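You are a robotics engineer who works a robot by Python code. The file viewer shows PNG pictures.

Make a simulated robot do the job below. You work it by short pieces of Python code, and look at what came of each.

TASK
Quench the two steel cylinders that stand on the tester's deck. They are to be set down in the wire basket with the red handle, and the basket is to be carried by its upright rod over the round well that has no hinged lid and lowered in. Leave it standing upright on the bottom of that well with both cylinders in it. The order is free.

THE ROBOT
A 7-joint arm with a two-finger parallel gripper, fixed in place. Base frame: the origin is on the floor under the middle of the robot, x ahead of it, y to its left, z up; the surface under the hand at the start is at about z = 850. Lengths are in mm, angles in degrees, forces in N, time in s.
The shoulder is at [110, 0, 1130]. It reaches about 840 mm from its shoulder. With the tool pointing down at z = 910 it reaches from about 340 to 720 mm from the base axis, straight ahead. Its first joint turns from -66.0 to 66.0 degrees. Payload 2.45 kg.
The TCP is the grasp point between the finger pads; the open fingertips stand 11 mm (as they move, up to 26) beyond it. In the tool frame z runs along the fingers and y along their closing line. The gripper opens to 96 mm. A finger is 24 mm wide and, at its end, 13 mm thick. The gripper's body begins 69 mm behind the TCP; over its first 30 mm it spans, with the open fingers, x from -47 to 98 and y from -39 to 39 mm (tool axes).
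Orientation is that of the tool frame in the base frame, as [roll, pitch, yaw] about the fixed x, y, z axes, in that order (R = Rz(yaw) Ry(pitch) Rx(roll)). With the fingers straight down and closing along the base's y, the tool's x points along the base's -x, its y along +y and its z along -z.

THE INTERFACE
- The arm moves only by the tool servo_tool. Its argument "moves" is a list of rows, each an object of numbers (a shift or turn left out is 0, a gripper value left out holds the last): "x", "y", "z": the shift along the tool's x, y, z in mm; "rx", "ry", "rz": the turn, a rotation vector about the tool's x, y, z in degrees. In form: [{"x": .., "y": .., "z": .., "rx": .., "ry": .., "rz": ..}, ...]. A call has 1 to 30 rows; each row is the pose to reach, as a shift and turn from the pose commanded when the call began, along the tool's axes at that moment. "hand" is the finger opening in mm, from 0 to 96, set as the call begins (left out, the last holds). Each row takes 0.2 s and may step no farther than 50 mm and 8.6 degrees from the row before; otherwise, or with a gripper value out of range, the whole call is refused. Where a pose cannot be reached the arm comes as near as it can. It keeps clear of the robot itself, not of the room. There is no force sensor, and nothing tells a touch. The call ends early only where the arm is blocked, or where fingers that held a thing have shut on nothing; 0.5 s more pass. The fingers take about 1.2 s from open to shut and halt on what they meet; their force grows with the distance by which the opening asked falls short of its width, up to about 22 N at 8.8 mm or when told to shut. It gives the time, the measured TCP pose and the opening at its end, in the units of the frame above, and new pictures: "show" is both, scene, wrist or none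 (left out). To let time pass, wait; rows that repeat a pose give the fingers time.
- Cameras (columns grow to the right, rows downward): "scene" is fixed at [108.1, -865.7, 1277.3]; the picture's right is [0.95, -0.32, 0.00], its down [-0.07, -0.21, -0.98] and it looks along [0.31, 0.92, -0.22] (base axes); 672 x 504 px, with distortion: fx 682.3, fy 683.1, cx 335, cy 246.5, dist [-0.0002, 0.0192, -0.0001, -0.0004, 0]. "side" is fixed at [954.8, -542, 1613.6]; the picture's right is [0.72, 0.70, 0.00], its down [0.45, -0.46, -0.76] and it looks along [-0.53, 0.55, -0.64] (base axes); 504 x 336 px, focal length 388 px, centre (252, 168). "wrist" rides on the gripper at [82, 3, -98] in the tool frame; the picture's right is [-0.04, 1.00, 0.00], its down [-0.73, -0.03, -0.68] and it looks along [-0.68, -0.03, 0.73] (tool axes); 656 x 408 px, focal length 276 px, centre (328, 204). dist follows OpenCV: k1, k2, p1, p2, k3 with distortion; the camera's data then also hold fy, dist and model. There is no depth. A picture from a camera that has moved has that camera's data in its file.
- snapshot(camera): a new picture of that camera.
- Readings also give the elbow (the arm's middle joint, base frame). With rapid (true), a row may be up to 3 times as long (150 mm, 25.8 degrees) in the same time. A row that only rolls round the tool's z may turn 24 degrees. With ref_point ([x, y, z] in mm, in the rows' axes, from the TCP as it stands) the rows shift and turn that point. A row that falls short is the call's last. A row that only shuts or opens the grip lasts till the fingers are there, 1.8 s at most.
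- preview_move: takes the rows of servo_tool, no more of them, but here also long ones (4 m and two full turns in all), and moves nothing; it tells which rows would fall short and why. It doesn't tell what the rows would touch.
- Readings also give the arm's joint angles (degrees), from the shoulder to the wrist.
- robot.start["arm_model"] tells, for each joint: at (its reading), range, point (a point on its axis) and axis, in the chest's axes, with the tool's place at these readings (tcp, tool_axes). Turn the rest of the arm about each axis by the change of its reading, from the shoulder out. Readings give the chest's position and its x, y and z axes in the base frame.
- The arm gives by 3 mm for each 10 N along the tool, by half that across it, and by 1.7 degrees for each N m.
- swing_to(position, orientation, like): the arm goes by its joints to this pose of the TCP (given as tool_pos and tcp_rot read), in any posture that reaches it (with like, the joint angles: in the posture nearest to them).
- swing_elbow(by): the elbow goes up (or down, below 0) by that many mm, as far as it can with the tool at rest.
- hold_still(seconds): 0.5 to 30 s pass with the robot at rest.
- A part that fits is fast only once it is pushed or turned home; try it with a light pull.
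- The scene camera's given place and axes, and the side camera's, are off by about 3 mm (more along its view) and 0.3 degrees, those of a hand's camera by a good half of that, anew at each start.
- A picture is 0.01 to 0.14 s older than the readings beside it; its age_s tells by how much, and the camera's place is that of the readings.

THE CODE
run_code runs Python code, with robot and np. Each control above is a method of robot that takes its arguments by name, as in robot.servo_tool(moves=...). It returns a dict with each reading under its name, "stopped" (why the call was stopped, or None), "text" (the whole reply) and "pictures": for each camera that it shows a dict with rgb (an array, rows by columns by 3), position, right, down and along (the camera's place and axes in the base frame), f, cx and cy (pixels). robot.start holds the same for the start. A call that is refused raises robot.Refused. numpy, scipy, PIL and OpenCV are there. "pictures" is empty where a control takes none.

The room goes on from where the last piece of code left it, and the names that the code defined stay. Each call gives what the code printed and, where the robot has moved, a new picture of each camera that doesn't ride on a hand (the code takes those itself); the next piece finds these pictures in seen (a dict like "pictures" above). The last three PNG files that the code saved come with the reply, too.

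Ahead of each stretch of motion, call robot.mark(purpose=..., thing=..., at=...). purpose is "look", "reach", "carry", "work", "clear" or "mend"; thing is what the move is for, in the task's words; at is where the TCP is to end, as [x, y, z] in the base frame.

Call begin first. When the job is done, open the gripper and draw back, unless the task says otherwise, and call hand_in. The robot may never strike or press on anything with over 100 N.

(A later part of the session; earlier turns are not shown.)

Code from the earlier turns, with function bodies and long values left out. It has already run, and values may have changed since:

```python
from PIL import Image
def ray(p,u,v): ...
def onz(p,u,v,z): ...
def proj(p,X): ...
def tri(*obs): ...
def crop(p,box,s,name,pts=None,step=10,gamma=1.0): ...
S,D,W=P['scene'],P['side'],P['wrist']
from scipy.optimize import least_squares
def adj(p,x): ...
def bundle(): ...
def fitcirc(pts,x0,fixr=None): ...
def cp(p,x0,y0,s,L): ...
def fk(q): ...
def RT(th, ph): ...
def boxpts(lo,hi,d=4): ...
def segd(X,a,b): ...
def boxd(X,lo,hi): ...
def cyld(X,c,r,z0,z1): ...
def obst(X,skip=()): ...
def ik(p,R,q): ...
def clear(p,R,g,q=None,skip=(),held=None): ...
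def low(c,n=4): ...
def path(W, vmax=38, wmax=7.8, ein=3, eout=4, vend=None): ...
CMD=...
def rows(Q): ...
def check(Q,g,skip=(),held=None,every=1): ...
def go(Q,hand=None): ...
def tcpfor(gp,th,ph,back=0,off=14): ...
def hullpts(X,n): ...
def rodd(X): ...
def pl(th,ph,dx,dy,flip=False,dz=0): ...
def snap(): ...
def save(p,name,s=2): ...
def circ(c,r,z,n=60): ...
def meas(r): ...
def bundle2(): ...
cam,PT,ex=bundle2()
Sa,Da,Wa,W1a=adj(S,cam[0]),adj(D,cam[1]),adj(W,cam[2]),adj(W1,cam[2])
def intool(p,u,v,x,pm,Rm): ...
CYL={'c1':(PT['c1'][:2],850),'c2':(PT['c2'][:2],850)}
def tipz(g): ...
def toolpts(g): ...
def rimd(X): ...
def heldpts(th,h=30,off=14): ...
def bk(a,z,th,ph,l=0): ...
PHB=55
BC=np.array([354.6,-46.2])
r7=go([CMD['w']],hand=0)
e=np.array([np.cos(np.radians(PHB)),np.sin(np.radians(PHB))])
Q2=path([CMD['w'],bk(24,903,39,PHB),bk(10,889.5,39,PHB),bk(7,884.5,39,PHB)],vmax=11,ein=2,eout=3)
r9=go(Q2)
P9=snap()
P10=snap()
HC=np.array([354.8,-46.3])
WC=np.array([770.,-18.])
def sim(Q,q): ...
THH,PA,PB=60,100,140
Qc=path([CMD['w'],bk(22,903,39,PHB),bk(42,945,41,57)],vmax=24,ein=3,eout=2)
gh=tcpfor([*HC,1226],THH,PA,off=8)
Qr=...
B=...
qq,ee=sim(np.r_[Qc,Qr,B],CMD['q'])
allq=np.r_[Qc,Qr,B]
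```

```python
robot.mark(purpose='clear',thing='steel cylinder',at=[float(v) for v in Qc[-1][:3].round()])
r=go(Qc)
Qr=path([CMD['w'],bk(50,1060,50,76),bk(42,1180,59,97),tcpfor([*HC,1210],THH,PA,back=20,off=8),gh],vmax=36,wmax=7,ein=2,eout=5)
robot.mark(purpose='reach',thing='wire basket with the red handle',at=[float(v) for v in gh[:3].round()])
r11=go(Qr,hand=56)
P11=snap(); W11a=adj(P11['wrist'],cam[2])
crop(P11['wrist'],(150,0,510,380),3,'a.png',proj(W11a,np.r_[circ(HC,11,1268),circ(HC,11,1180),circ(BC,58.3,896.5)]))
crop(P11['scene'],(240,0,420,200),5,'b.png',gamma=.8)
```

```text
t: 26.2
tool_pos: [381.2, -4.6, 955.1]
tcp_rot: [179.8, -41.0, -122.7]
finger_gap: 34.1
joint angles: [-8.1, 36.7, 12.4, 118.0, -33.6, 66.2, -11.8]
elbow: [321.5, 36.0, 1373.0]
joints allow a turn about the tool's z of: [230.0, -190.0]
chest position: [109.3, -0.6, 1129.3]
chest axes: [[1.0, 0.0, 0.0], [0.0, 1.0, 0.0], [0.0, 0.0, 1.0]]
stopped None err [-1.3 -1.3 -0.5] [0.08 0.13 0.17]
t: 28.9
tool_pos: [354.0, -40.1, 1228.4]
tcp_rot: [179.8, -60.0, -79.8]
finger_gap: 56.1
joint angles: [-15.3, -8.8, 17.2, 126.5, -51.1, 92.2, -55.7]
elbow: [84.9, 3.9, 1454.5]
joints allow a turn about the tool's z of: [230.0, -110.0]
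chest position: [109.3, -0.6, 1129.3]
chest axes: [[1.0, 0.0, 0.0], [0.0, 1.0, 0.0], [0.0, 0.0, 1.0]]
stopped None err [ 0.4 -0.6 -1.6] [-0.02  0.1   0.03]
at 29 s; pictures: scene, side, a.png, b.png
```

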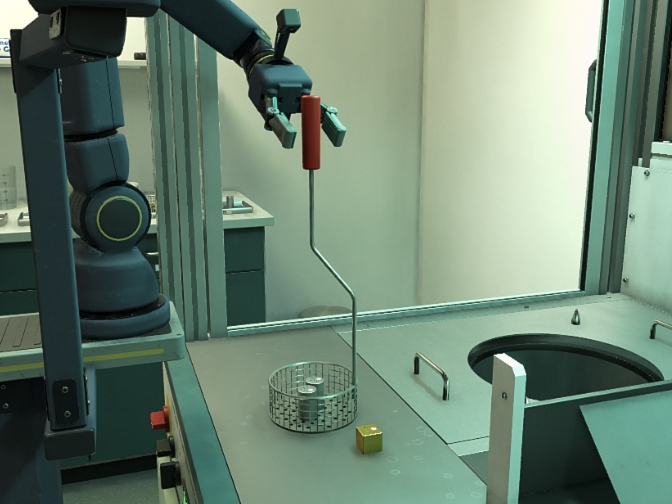

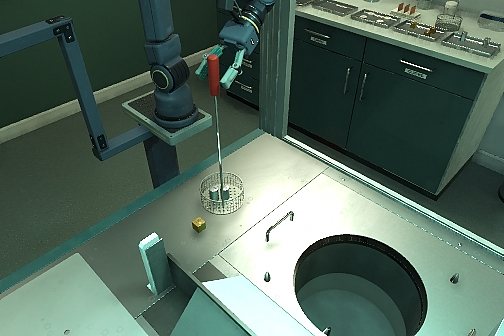

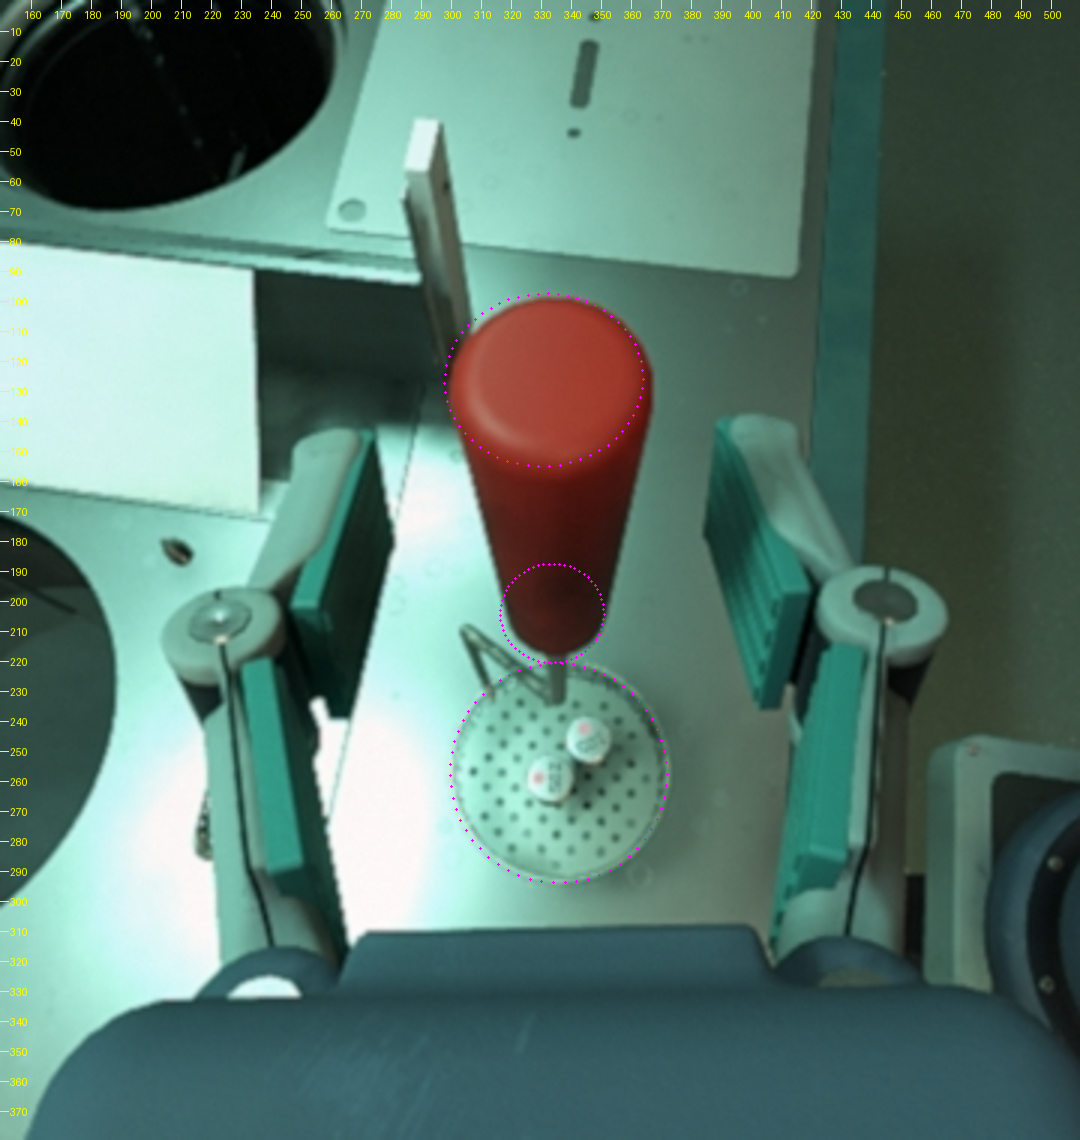

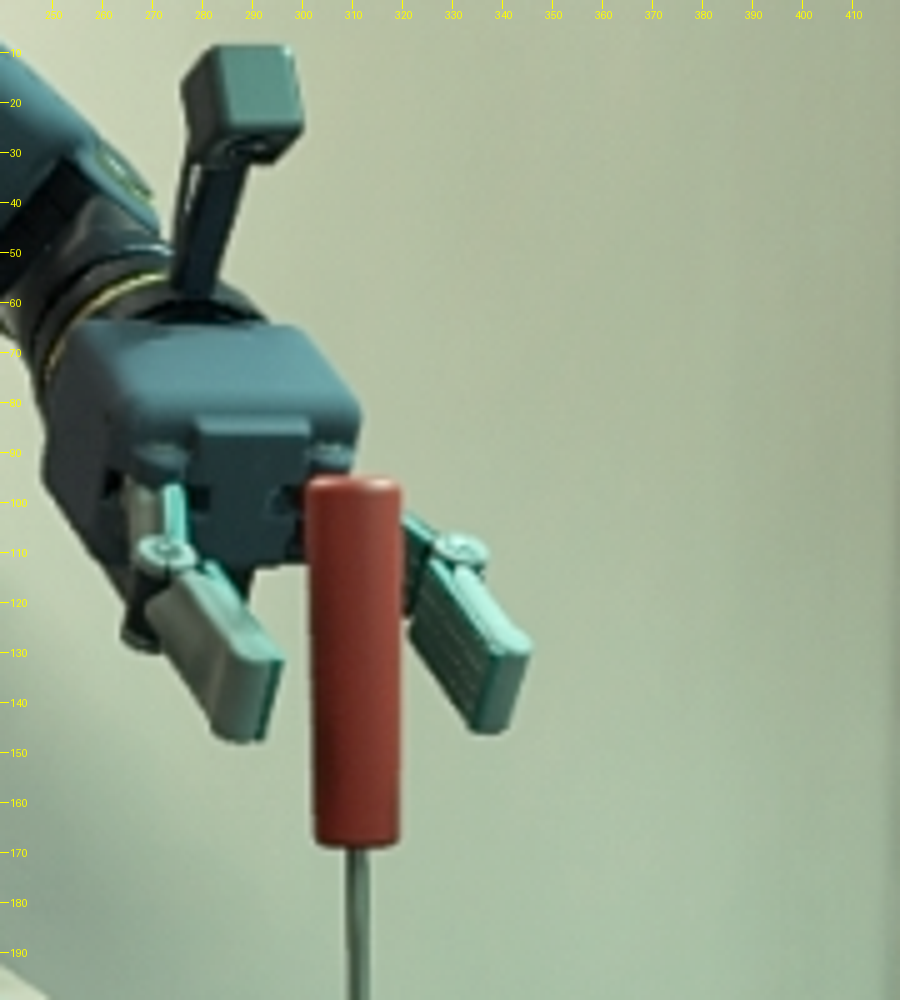

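```python
r12=go([CMD['w']],hand=0)
P12=snap(); W12a=adj(P12['wrist'],cam[2])
print('deck handle top',tri((Sa,418.5,352.5),(Da,290.5,211.3)),tri((Sa,443.5,371),(Da,269,229.5)))
rim=cp(Da,200,155,4,[(590,316),(373,497),(911,595),(450,352),(800,394),(430,653),(880,695)])+cp(Wa,290,30,4,[(405,393),(125,615),(340,782)])+cp(Sa,320,280,4,[(590,315),(860,212),(1200,270),(1370,385),(660,400)])
print('rim',fitcirc(rim,[776,-18,850,140]))
C=(776,-18)
pts=np.r_[circ(C,146,850,150),circ(C,141,695,150),circ(C,140,614,150)]
crop(P12['wrist'],(0,120,260,380),4,'a.png',proj(W12a,pts),gamma=.7)
crop(P12['side'],(280,220,440,336),8,'b.png',proj(Da,pts),gamma=.6)
crop(W,(310,115,450,235),8,'c.png',proj(Wa,pts),gamma=.6)
```

```text
t: 30.1
tool_pos: [353.6, -40.1, 1228.4]
tcp_rot: [179.8, -60.0, -79.8]
finger_gap: 22.5
joint angles: [-15.3, -8.8, 17.2, 126.5, -51.1, 92.3, -55.6]
elbow: [84.9, 3.9, 1454.5]
joints allow a turn about the tool's z of: [230.0, -110.0]
chest position: [109.3, -0.6, 1129.3]
chest axes: [[1.0, 0.0, 0.0], [0.0, 1.0, 0.0], [0.0, 0.0, 1.0]]
stopped None err [ 0.  -0.6 -1.6] [-0.02  0.1   0.03]
deck handle top (array([542.6,  18.7, 885. ]), [0.4, 0.4]) (array([543.2, -63.9, 886.8]), [1.5, 1.5])
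rim (array([774.8, -20.3, 848.9, 146.4]), array([ 0.3, -0.2,  0.6,  1.8, -0.7,  0.8,  0.4, -1.3, -0.6,  0.8,  0.5,  0.2, -1.7,  0.1, -0.9]))
at 30 s; pictures: scene, side, a.png, b.png, c.png
```

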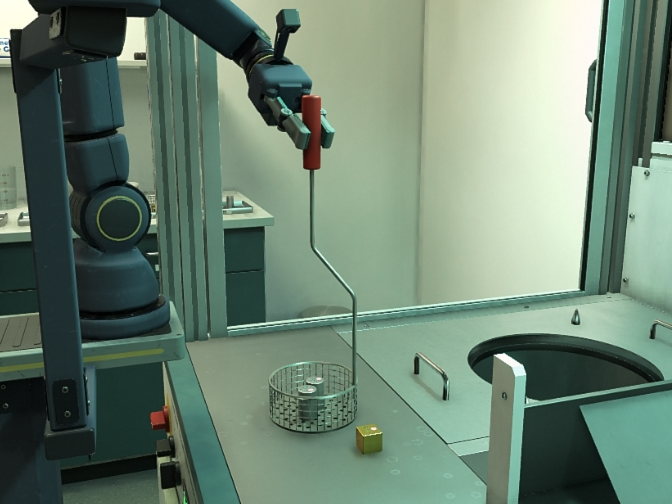

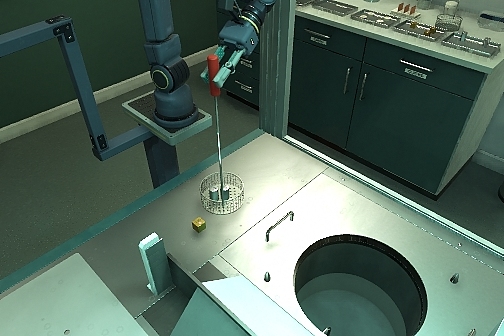

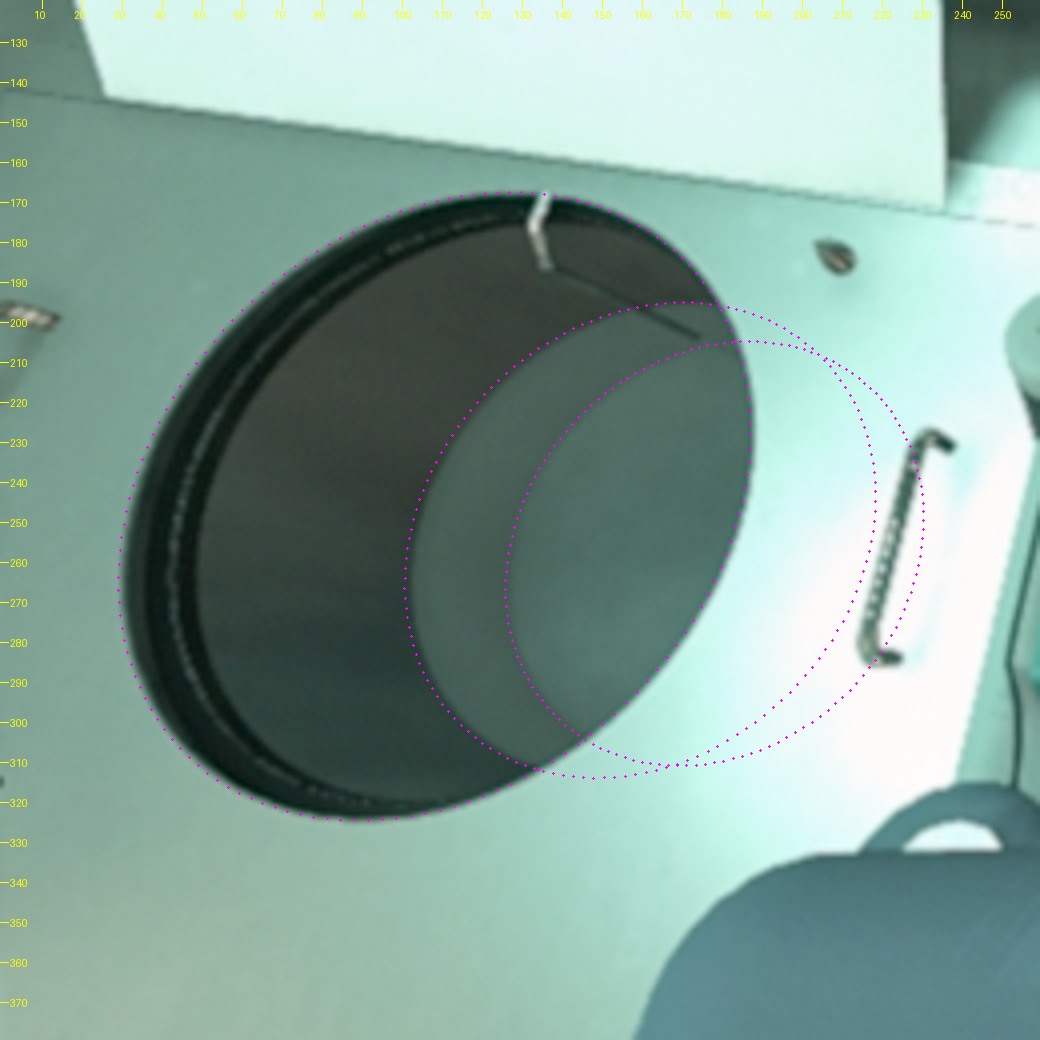

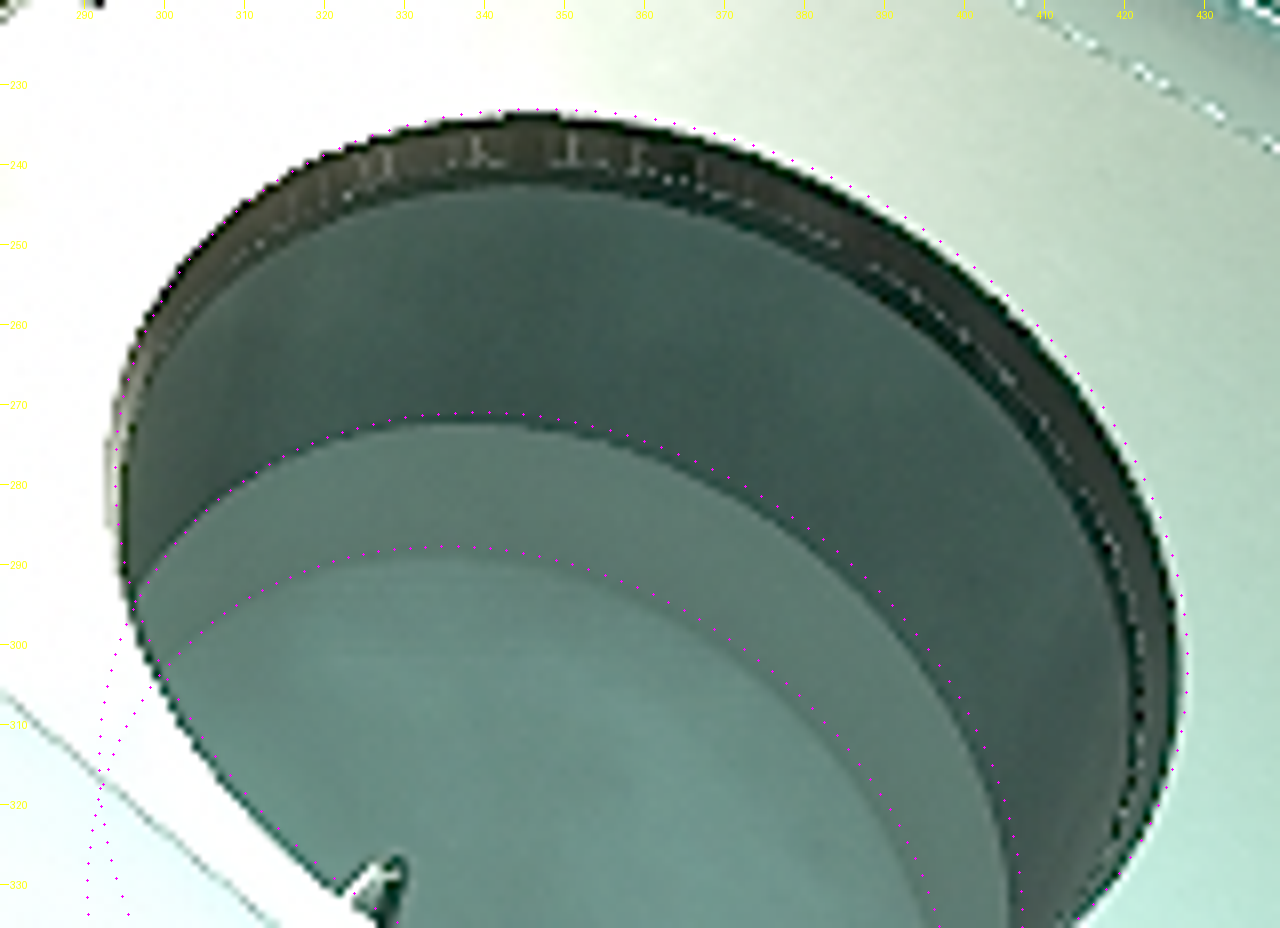

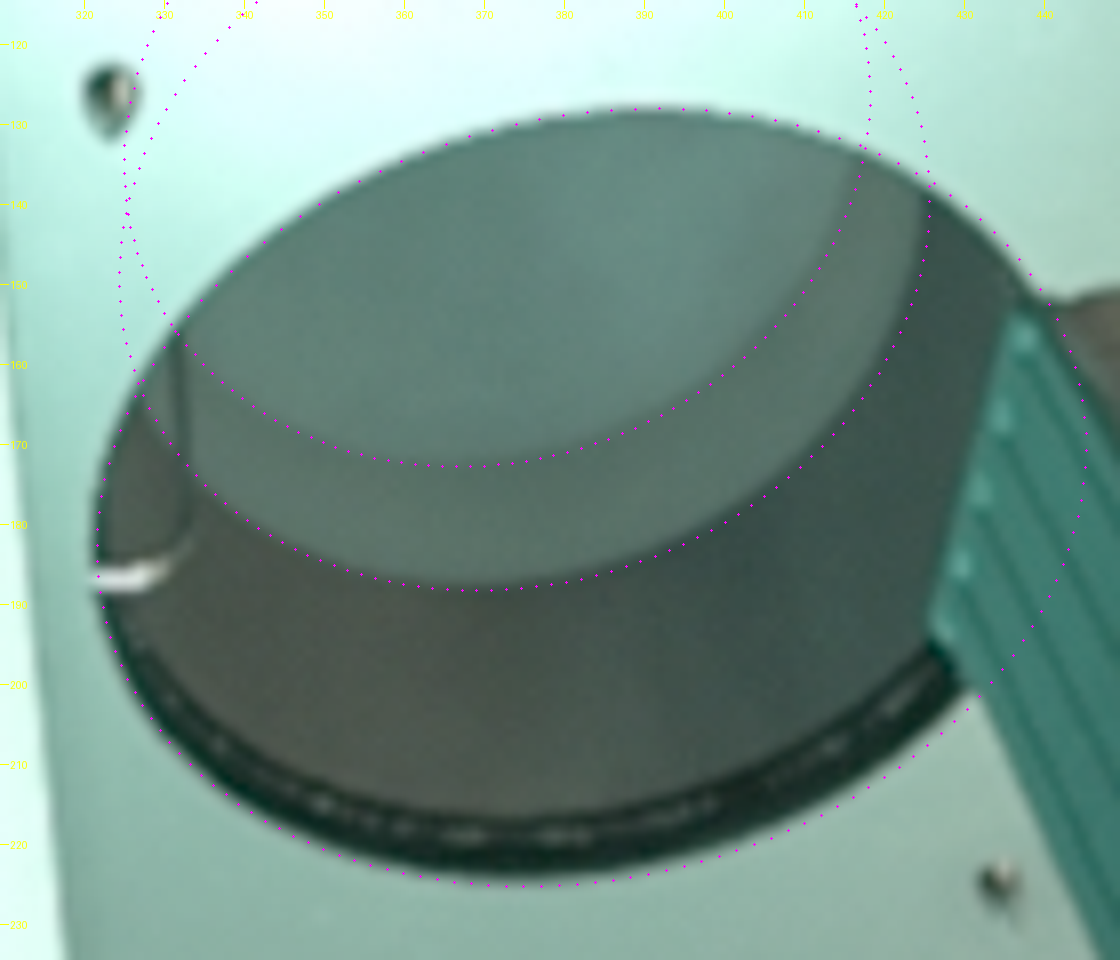

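```python
WC=np.array([773.,-16.])
def hp(x,y,z,ph): return tcpfor([x,y,z],THH,ph,off=8)
robot.mark(purpose='carry',thing='wire basket with the red handle',at=[float(v) for v in hp(*WC,988,PB)[:3].round()])
Q=path([CMD['w'],hp(HC[0]+3,HC[1],1255,PA),hp(HC[0]+32,HC[1]+2,1294,PA+3)],vmax=17,wmax=3,ein=3,eout=3)
r13=go(Q)
P13=snap(); W13a=adj(P13['wrist'],cam[2])
a=P12['wrist']['rgb'][80:320,250:420]; b=P13['wrist']['rgb'][80:320,250:420]
Image.fromarray(np.hstack([a,b])).resize((340*4,240*4),Image.BICUBIC).save('a.png')
pm,Rm=meas(r13); gp=pm+8*Rm[:,2]; print(gp)
crop(P13['scene'],(270,300,400,440),7,'b.png',proj(Sa,np.r_[circ(gp,58.3,gp[2]-1224.4+896.5),circ(gp,58.3,gp[2]-1224.4+850)]))
```

```text
t: 32.2
tool_pos: [385.5, -38.2, 1297.0]
tcp_rot: [-180.0, -60.1, -76.9]
finger_gap: 22.5
joint angles: [-14.4, -9.1, 15.3, 113.2, -54.6, 95.9, -69.6]
elbow: [82.1, 0.3, 1454.2]
joints allow a turn about the tool's z of: [240.0, -100.0]
chest position: [109.4, -0.6, 1129.3]
chest axes: [[1.0, 0.0, -0.0001], [0.0, 1.0, 0.0], [0.0001, 0.0, 1.0]]
stopped None err [ 0.3 -0.7 -1. ] [-0.1  -0.02  0.1 ]
[ 387.07186625  -44.9546928  1293.01209808]
at 32 s; pictures: scene, side, a.png, b.png
```

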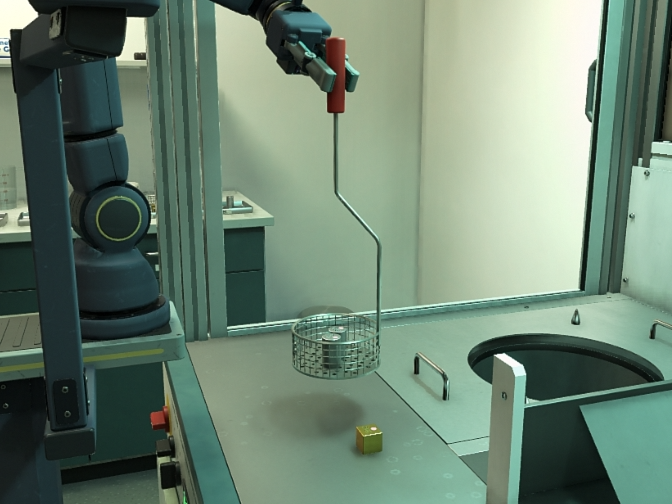

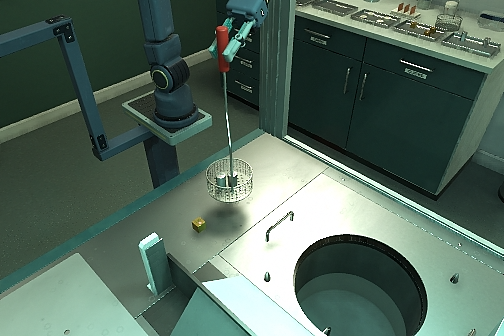

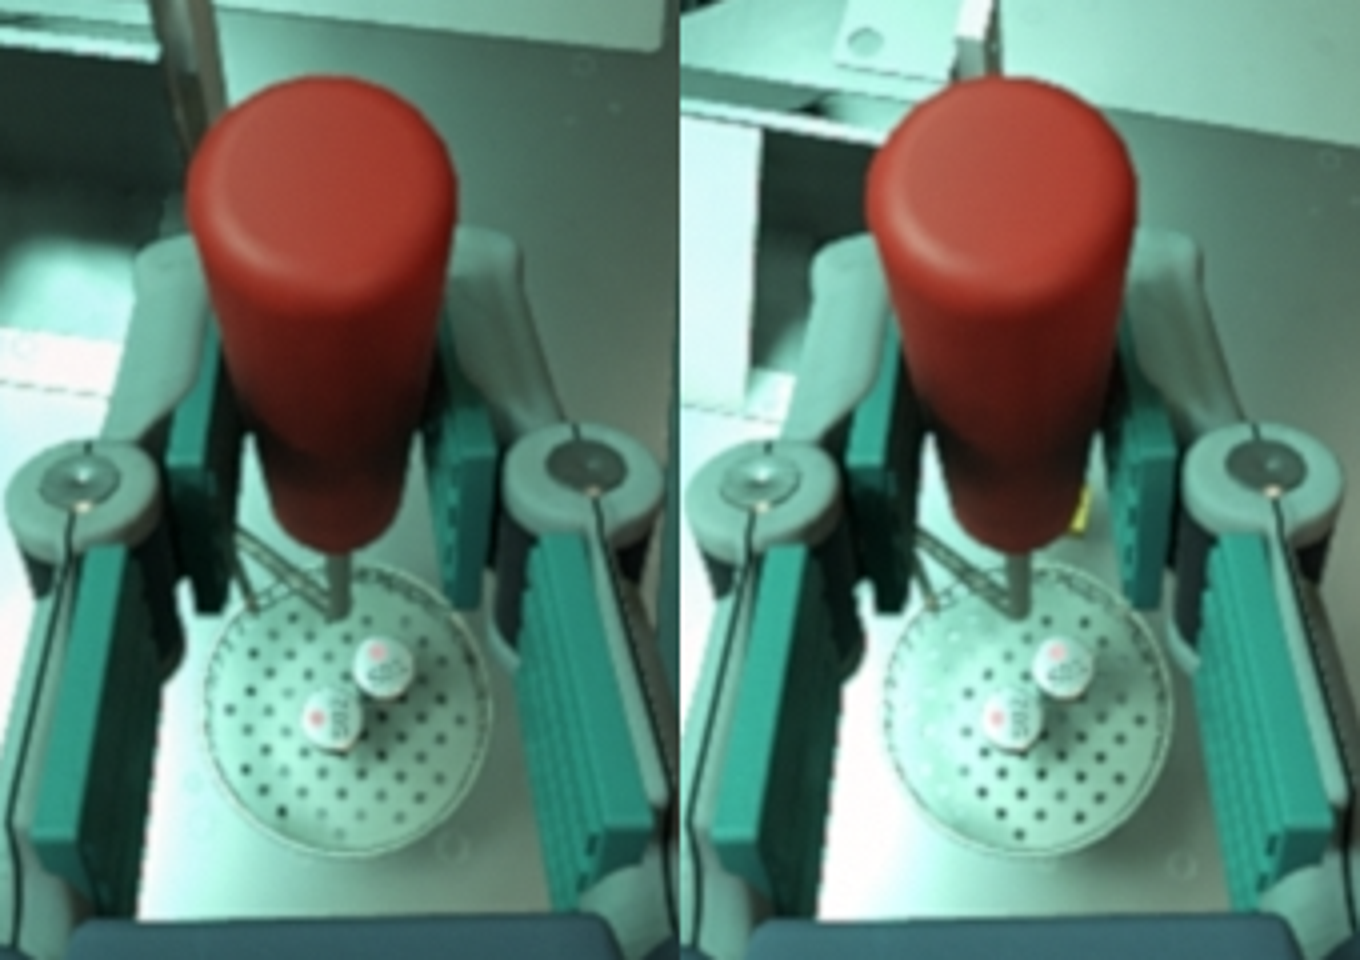

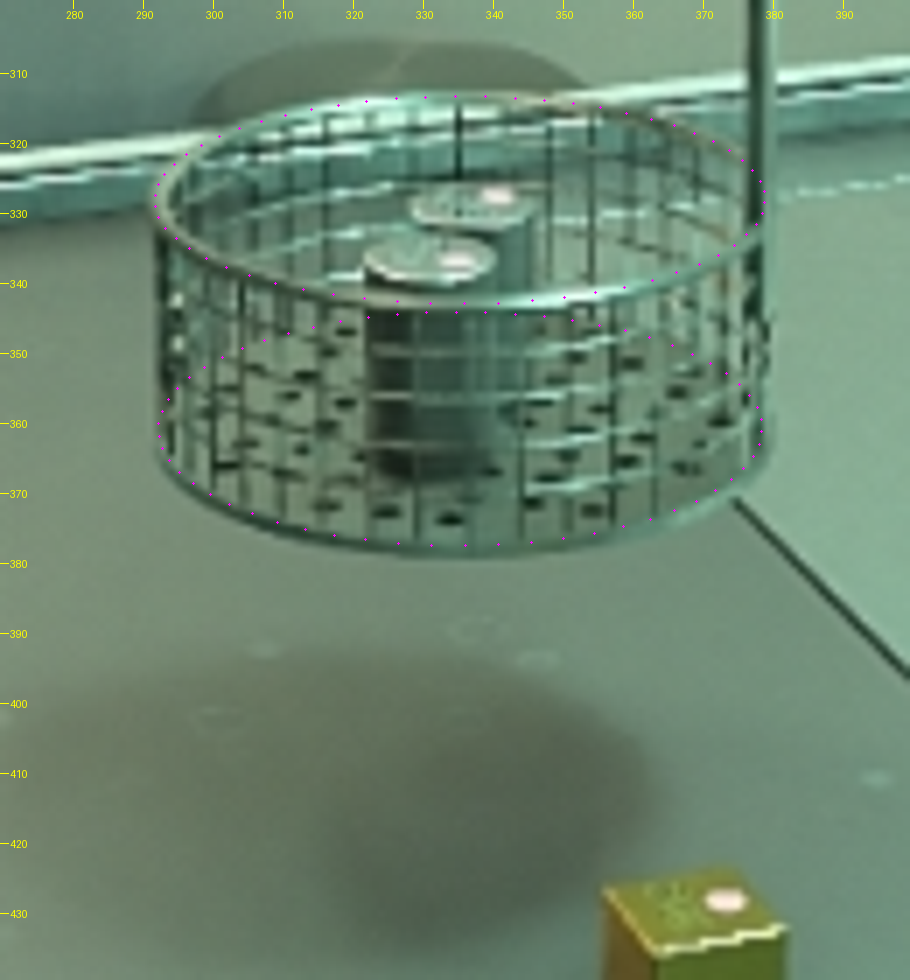

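```python
Q=path([CMD['w'],hp(610,-28,1292,123),hp(752,-17,1258,138),hp(*WC,1130,PB)],vmax=32,wmax=4,ein=5,eout=5)
qq,ee=sim(Q,CMD['q']); print(np.c_[Q.round(),qq.round()],ee.max())
pv=robot.preview_move(moves=rows(Q)+rows([hp(*WC,1060,PB),hp(*WC,975,PB)]))['text']; print(pv)
if pv.startswith('every'):
    r14=go(Q)
    P14=snap(); W14a=adj(P14['wrist'],cam[2])
    C=(775,-19)
    pts=np.r_[circ(C,146,850,150),circ(C,140,693,150),circ(C,140,610,150)]
    crop(P14['wrist'],(170,70,500,380),4,'a.png',proj(W14a,pts),gamma=.7)
    crop(P14['side'],(280,200,440,336),8,'b.png',proj(Da,pts),gamma=.6)
```

```text
[[ 389.  -37. 1298.   60.  103.  -14.   -8.   15.  112.  -55.   96.  -70.]
 [ 399.  -37. 1298.   60.  104.  -14.   -7.   15.  111.  -55.   95.  -70.]
 [ 415.  -35. 1298.   60.  105.  -14.   -5.   15.  109.  -56.   93.  -71.]
 [ 437.  -34. 1298.   60.  107.  -14.   -3.   14.  107.  -58.   91.  -73.]
 [ 466.  -32. 1298.   60.  110.  -13.    1.   13.  103.  -60.   89.  -75.]
 [ 497.  -30. 1298.   60.  113.  -12.    4.   13.  100.  -61.   86.  -77.]
 [ 528.  -28. 1297.   60.  115.  -12.    8.   12.   95.  -63.   83.  -79.]
 [ 559.  -26. 1297.   60.  118.  -11.   11.   12.   91.  -64.   80.  -82.]
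 [ 590.  -23. 1296.   60.  121.  -10.   15.   12.   86.  -65.   77.  -85.]
 [ 621.  -21. 1295.   60.  124.  -10.   19.   12.   81.  -65.   74.  -88.]
 [ 651.  -19. 1292.   60.  128.   -9.   23.   12.   76.  -66.   71.  -91.]
 [ 682.  -17. 1287.   60.  131.   -8.   27.   12.   71.  -66.   68.  -95.]
 [ 712.  -15. 1280.   60.  134.   -7.   31.   13.   66.  -66.   65.  -98.]
 [ 740.  -13. 1268.   60.  137.   -6.   35.   13.   61.  -66.   62. -101.]
 [ 756.  -12. 1242.   60.  139.   -6.   38.   13.   61.  -68.   58.  -99.]
 [ 762.  -12. 1211.   60.  139.   -6.   40.   12.   64.  -70.   55.  -95.]
 [ 765.  -12. 1184.   60.  140.   -6.   41.   10.   66.  -72.   53.  -90.]
 [ 767.  -12. 1162.   60.  140.   -7.   43.    9.   68.  -74.   51.  -87.]
 [ 768.  -12. 1146.   60.  140.   -7.   44.    9.   70.  -76.   50.  -84.]
 [ 768.  -12. 1137.   60.  140.   -7.   44.    8.   70.  -76.   50.  -83.]
 [ 768.  -12. 1134.   60.  140.   -7.   44.    8.   71.  -77.   49.  -82.]] 0.012417392376910173
every row is in reach
t: 36.8
tool_pos: [767.7, -12.6, 1132.3]
tcp_rot: [180.0, -59.6, -39.9]
finger_gap: 22.0
joint angles: [-6.6, 44.3, 9.2, 71.2, -77.4, 49.6, -81.7]
elbow: [355.0, 32.3, 1342.3]
joints allow a turn about the tool's z of: [260.0, -90.0]
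chest position: [109.4, -0.6, 1129.3]
chest axes: [[1.0, 0.0, -0.0001], [0.0, 1.0, 0.0], [0.0001, 0.0, 1.0]]
stopped None err [ 0.  -1.1 -1.7] [0.26 0.31 0.1 ]
at 37 s; pictures: scene, side, a.png, b.png
```

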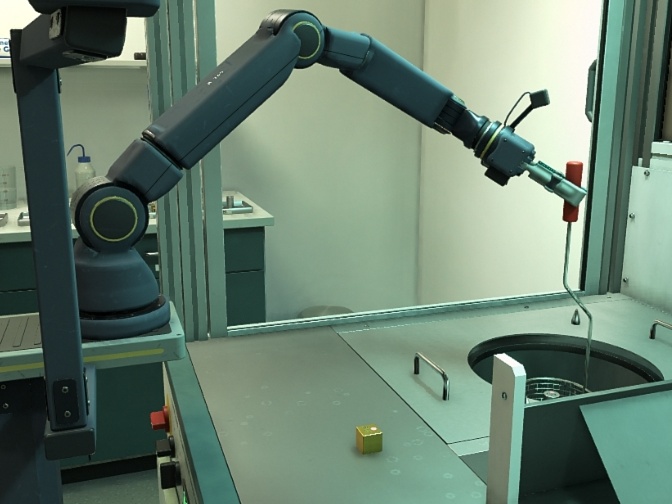

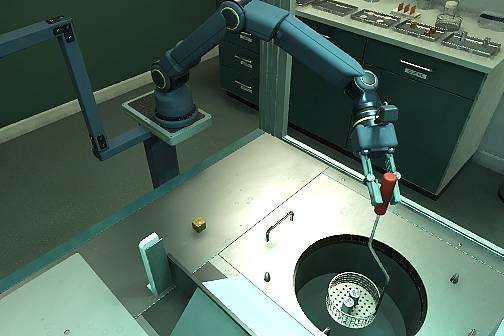

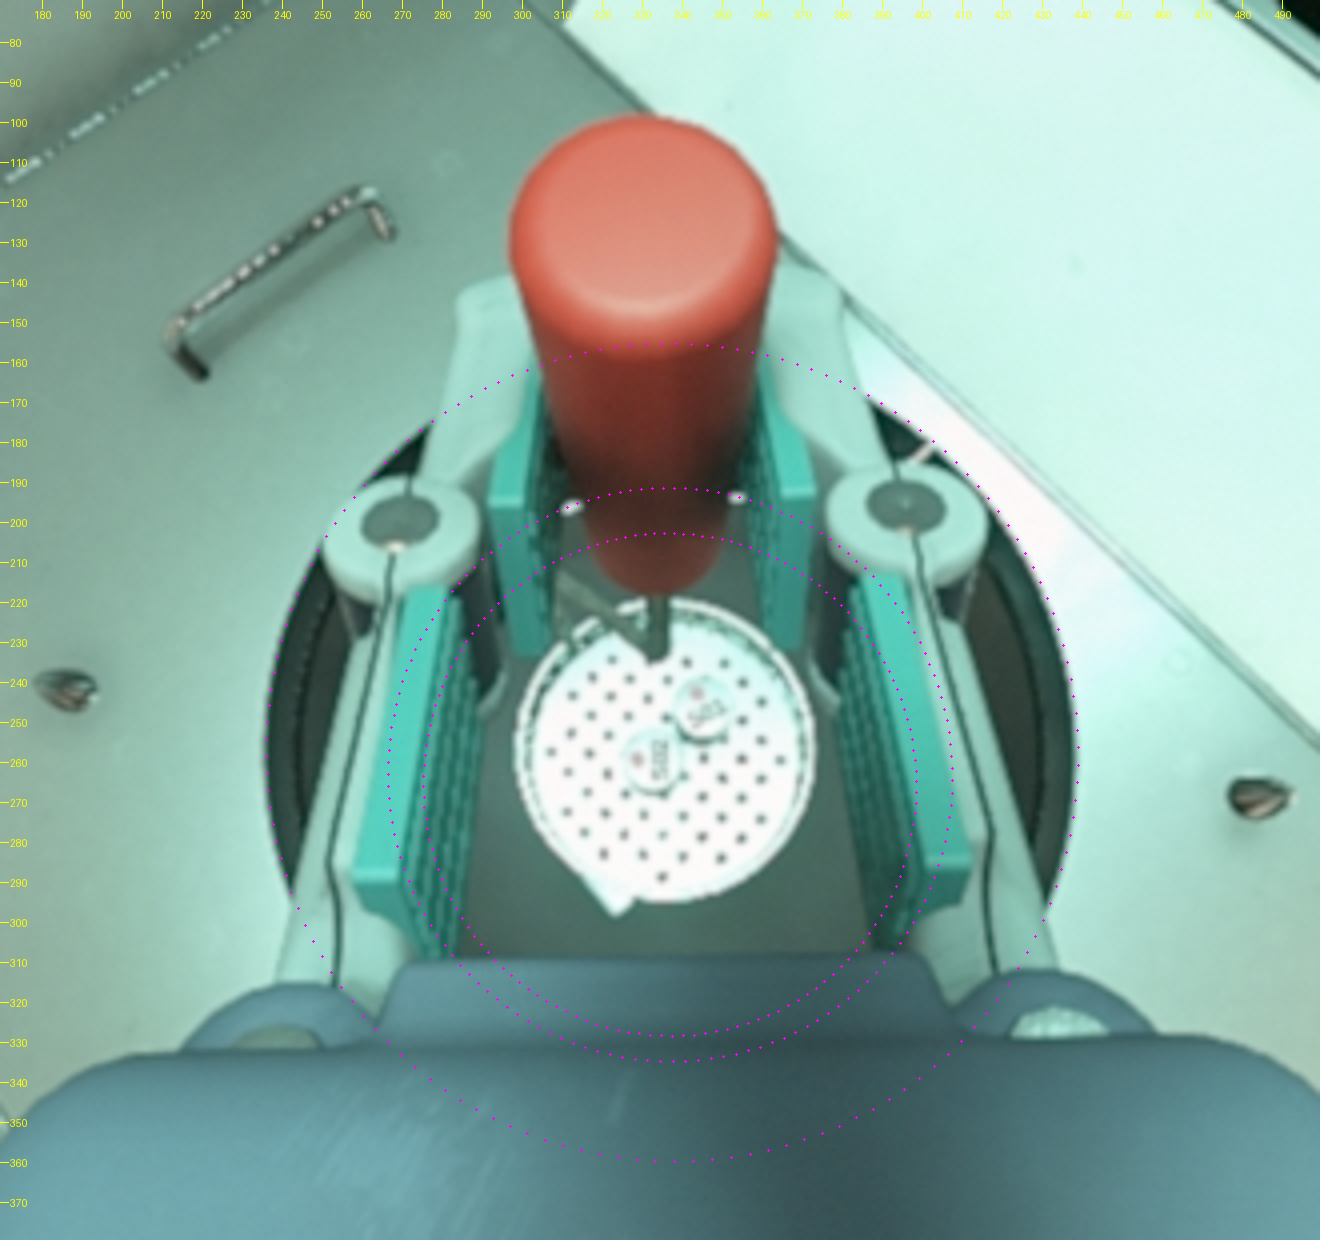

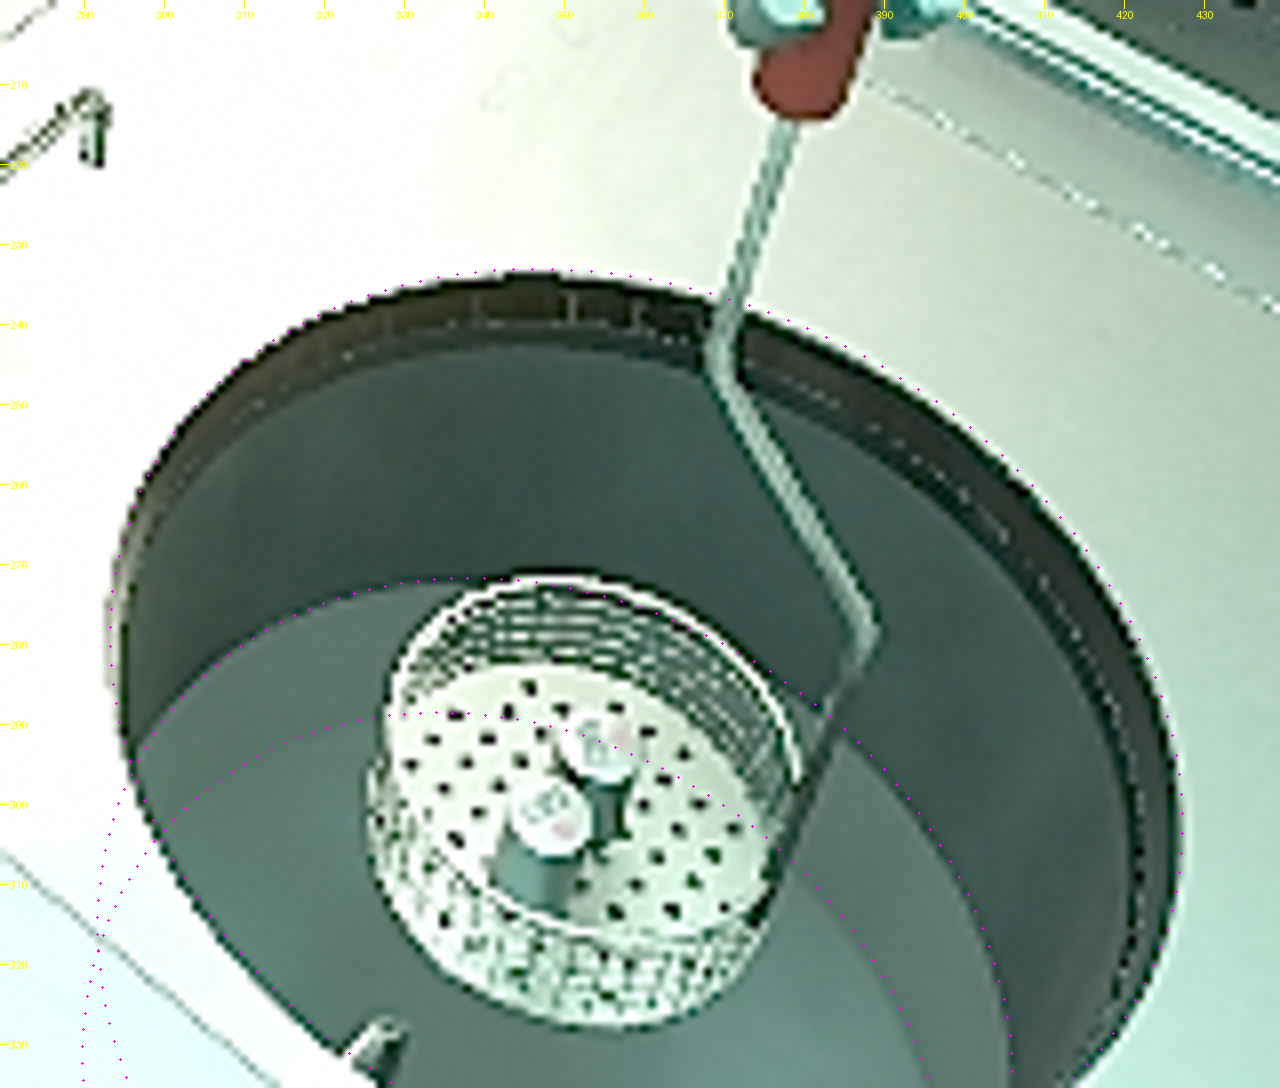

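```python
from scipy.ndimage import map_coordinates, gaussian_filter
def edges(p,img,r,z,angs,w=3.5):
    G=gaussian_filter(img.astype(float).mean(2),.7); out=[]
    for a in np.radians(angs):
        X=lambda a: np.array([C[0]+r*np.cos(a),C[1]+r*np.sin(a),z])
        o=p['position']; top=o+(X(a)-o)*(850-o[2])/(z-o[2])
        if np.hypot(*(top[:2]-C))>132: continue
        u=proj(p,X(a))[0]; t=proj(p,X(a+.01))[0]-u; t/=np.linalg.norm(t); nn=np.array([-t[1],t[0]])
        if u[1]>img.shape[0]-6: continue
        s=np.arange(-w,w+.01,.1)
        prof=np.mean([map_coordinates(G,(u[None]+s[:,None]*nn+k*t)[:,::-1].T,order=3) for k in(-2,-1,0,1,2)],0)
        i=np.argmax(np.abs(np.gradient(prof))); out.append((p,*(u+s[i]*nn)))
    return out
angs=np.arange(0,360,8)
E1=sum([edges(p,p['rgb'],140,693,angs) for p in(Da,Wa,W12a)],[]); E2=sum([edges(p,p['rgb'],140,610,angs) for p in(Da,Wa,W12a)],[])
def f(x): return [np.hypot(*(onz(p,u,v,z)[:2]-x[:2]))-x[2] for E,z in((E1,x[3]),(E2,x[4])) for p,u,v in E]
s=least_squares(f,[775,-19,140,693,610],loss='soft_l1'); print(s.x.round(1),len(E1),len(E2),np.std(s.fun))
print(fitcirc(E2,[775,-19,610,140])[0],fitcirc(E1,[775,-19,693,140])[0])
print('bright corner at',onz(W14a,323,297,693).round(),onz(W14a,323,297,610).round())
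bp=np.array([onz(W14a,323,297,z) for z in (610,650,693,740)])
crop(D,(280,220,440,336),6,'a.png',proj(Da,bp),gamma=.6)
crop(P14['wrist'],(285,180,385,310),8,'b.png')
```

```text
[775.7 -20.4 140.5 690.7 608.1] 58 48 1.5865266454030438
[775.8 -21.2 608.3 140.7] [775.6 -19.6 691.2 139.9]
bright corner at [737.  50. 693.] [738.  54. 610.]
at 37 s; pictures: a.png, b.png
```

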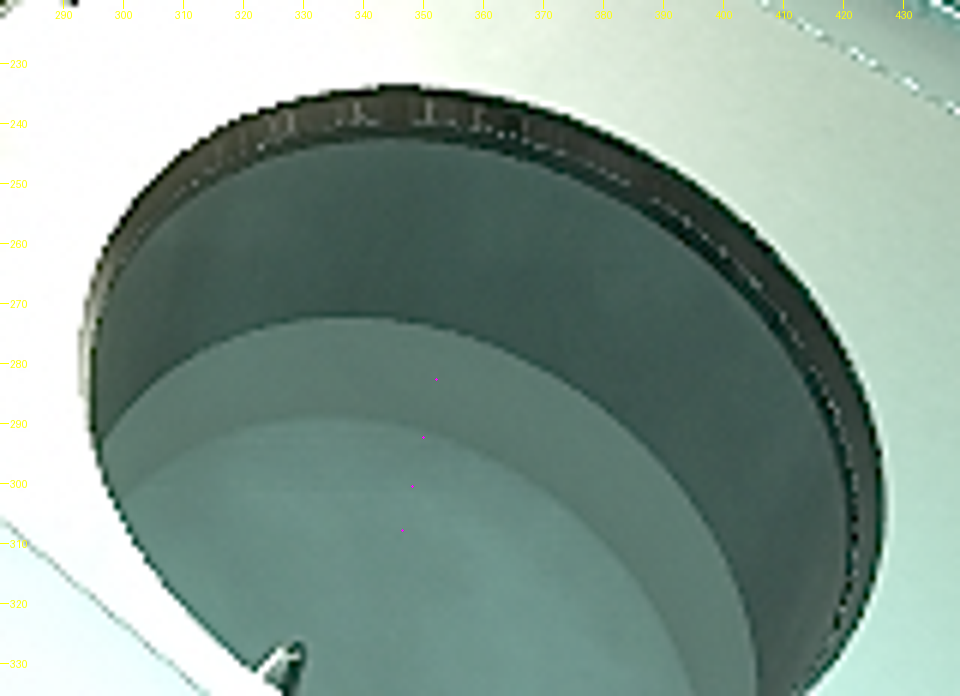

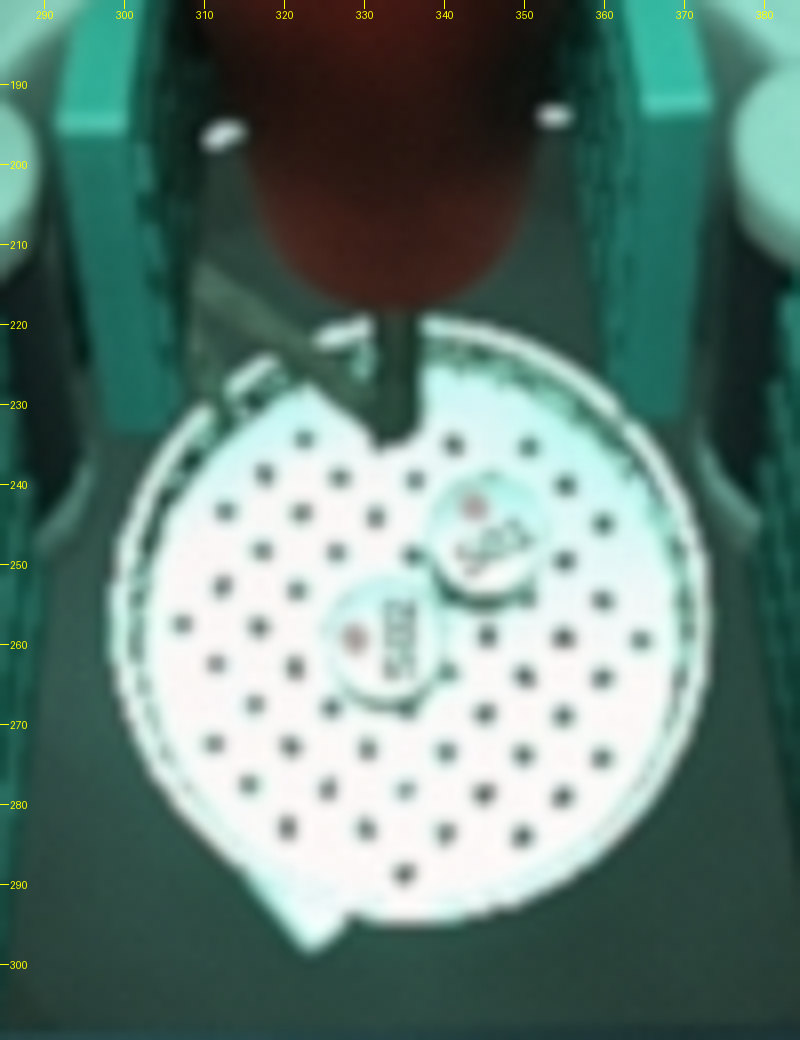

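```python
Q=path([CMD['w'],hp(*WC,984,PB)],vmax=17,ein=3,eout=6)
r15=go(Q)
P15=snap(); W15a=adj(P15['wrist'],cam[2])
for rr in (r12,r13,r14,r15): print(rr['tool_pos'],fk(np.array(rr['joint angles']))[0].round(1))
a=P14['wrist']['rgb'][80:320,250:420]; b=P15['wrist']['rgb'][80:320,250:420]
Image.fromarray(np.hstack([a,b])).resize((340*4,240*4),Image.BICUBIC).save('a.png')
crop(P15['side'],(280,200,440,336),8,'b.png',gamma=.7)
```

```text
t: 39.6
tool_pos: [767.2, -11.2, 986.3]
tcp_rot: [179.8, -59.6, -39.7]
finger_gap: 22.0
joint angles: [-9.8, 58.0, 3.7, 74.8, -91.6, 44.7, -58.5]
elbow: [395.1, 51.2, 1276.5]
joints allow a turn about the tool's z of: [230.0, -110.0]
chest position: [109.4, -0.6, 1129.3]
chest axes: [[1.0, 0.0, -0.0001], [0.0, 1.0, 0.0], [0.0001, 0.0, 1.0]]
stopped None err [-0.5  0.3 -1.7] [0.18 0.37 0.13]
[353.6, -40.1, 1228.4] [ 352.8  -40.8 1228.5]
[385.5, -38.2, 1297.0] [ 384.5  -38.8 1296.9]
[767.7, -12.6, 1132.3] [ 766.3  -13.  1130.8]
[767.2, -11.2, 986.3] [766.7 -11.5 985.9]
at 40 s; pictures: scene, side, a.png, b.png
```

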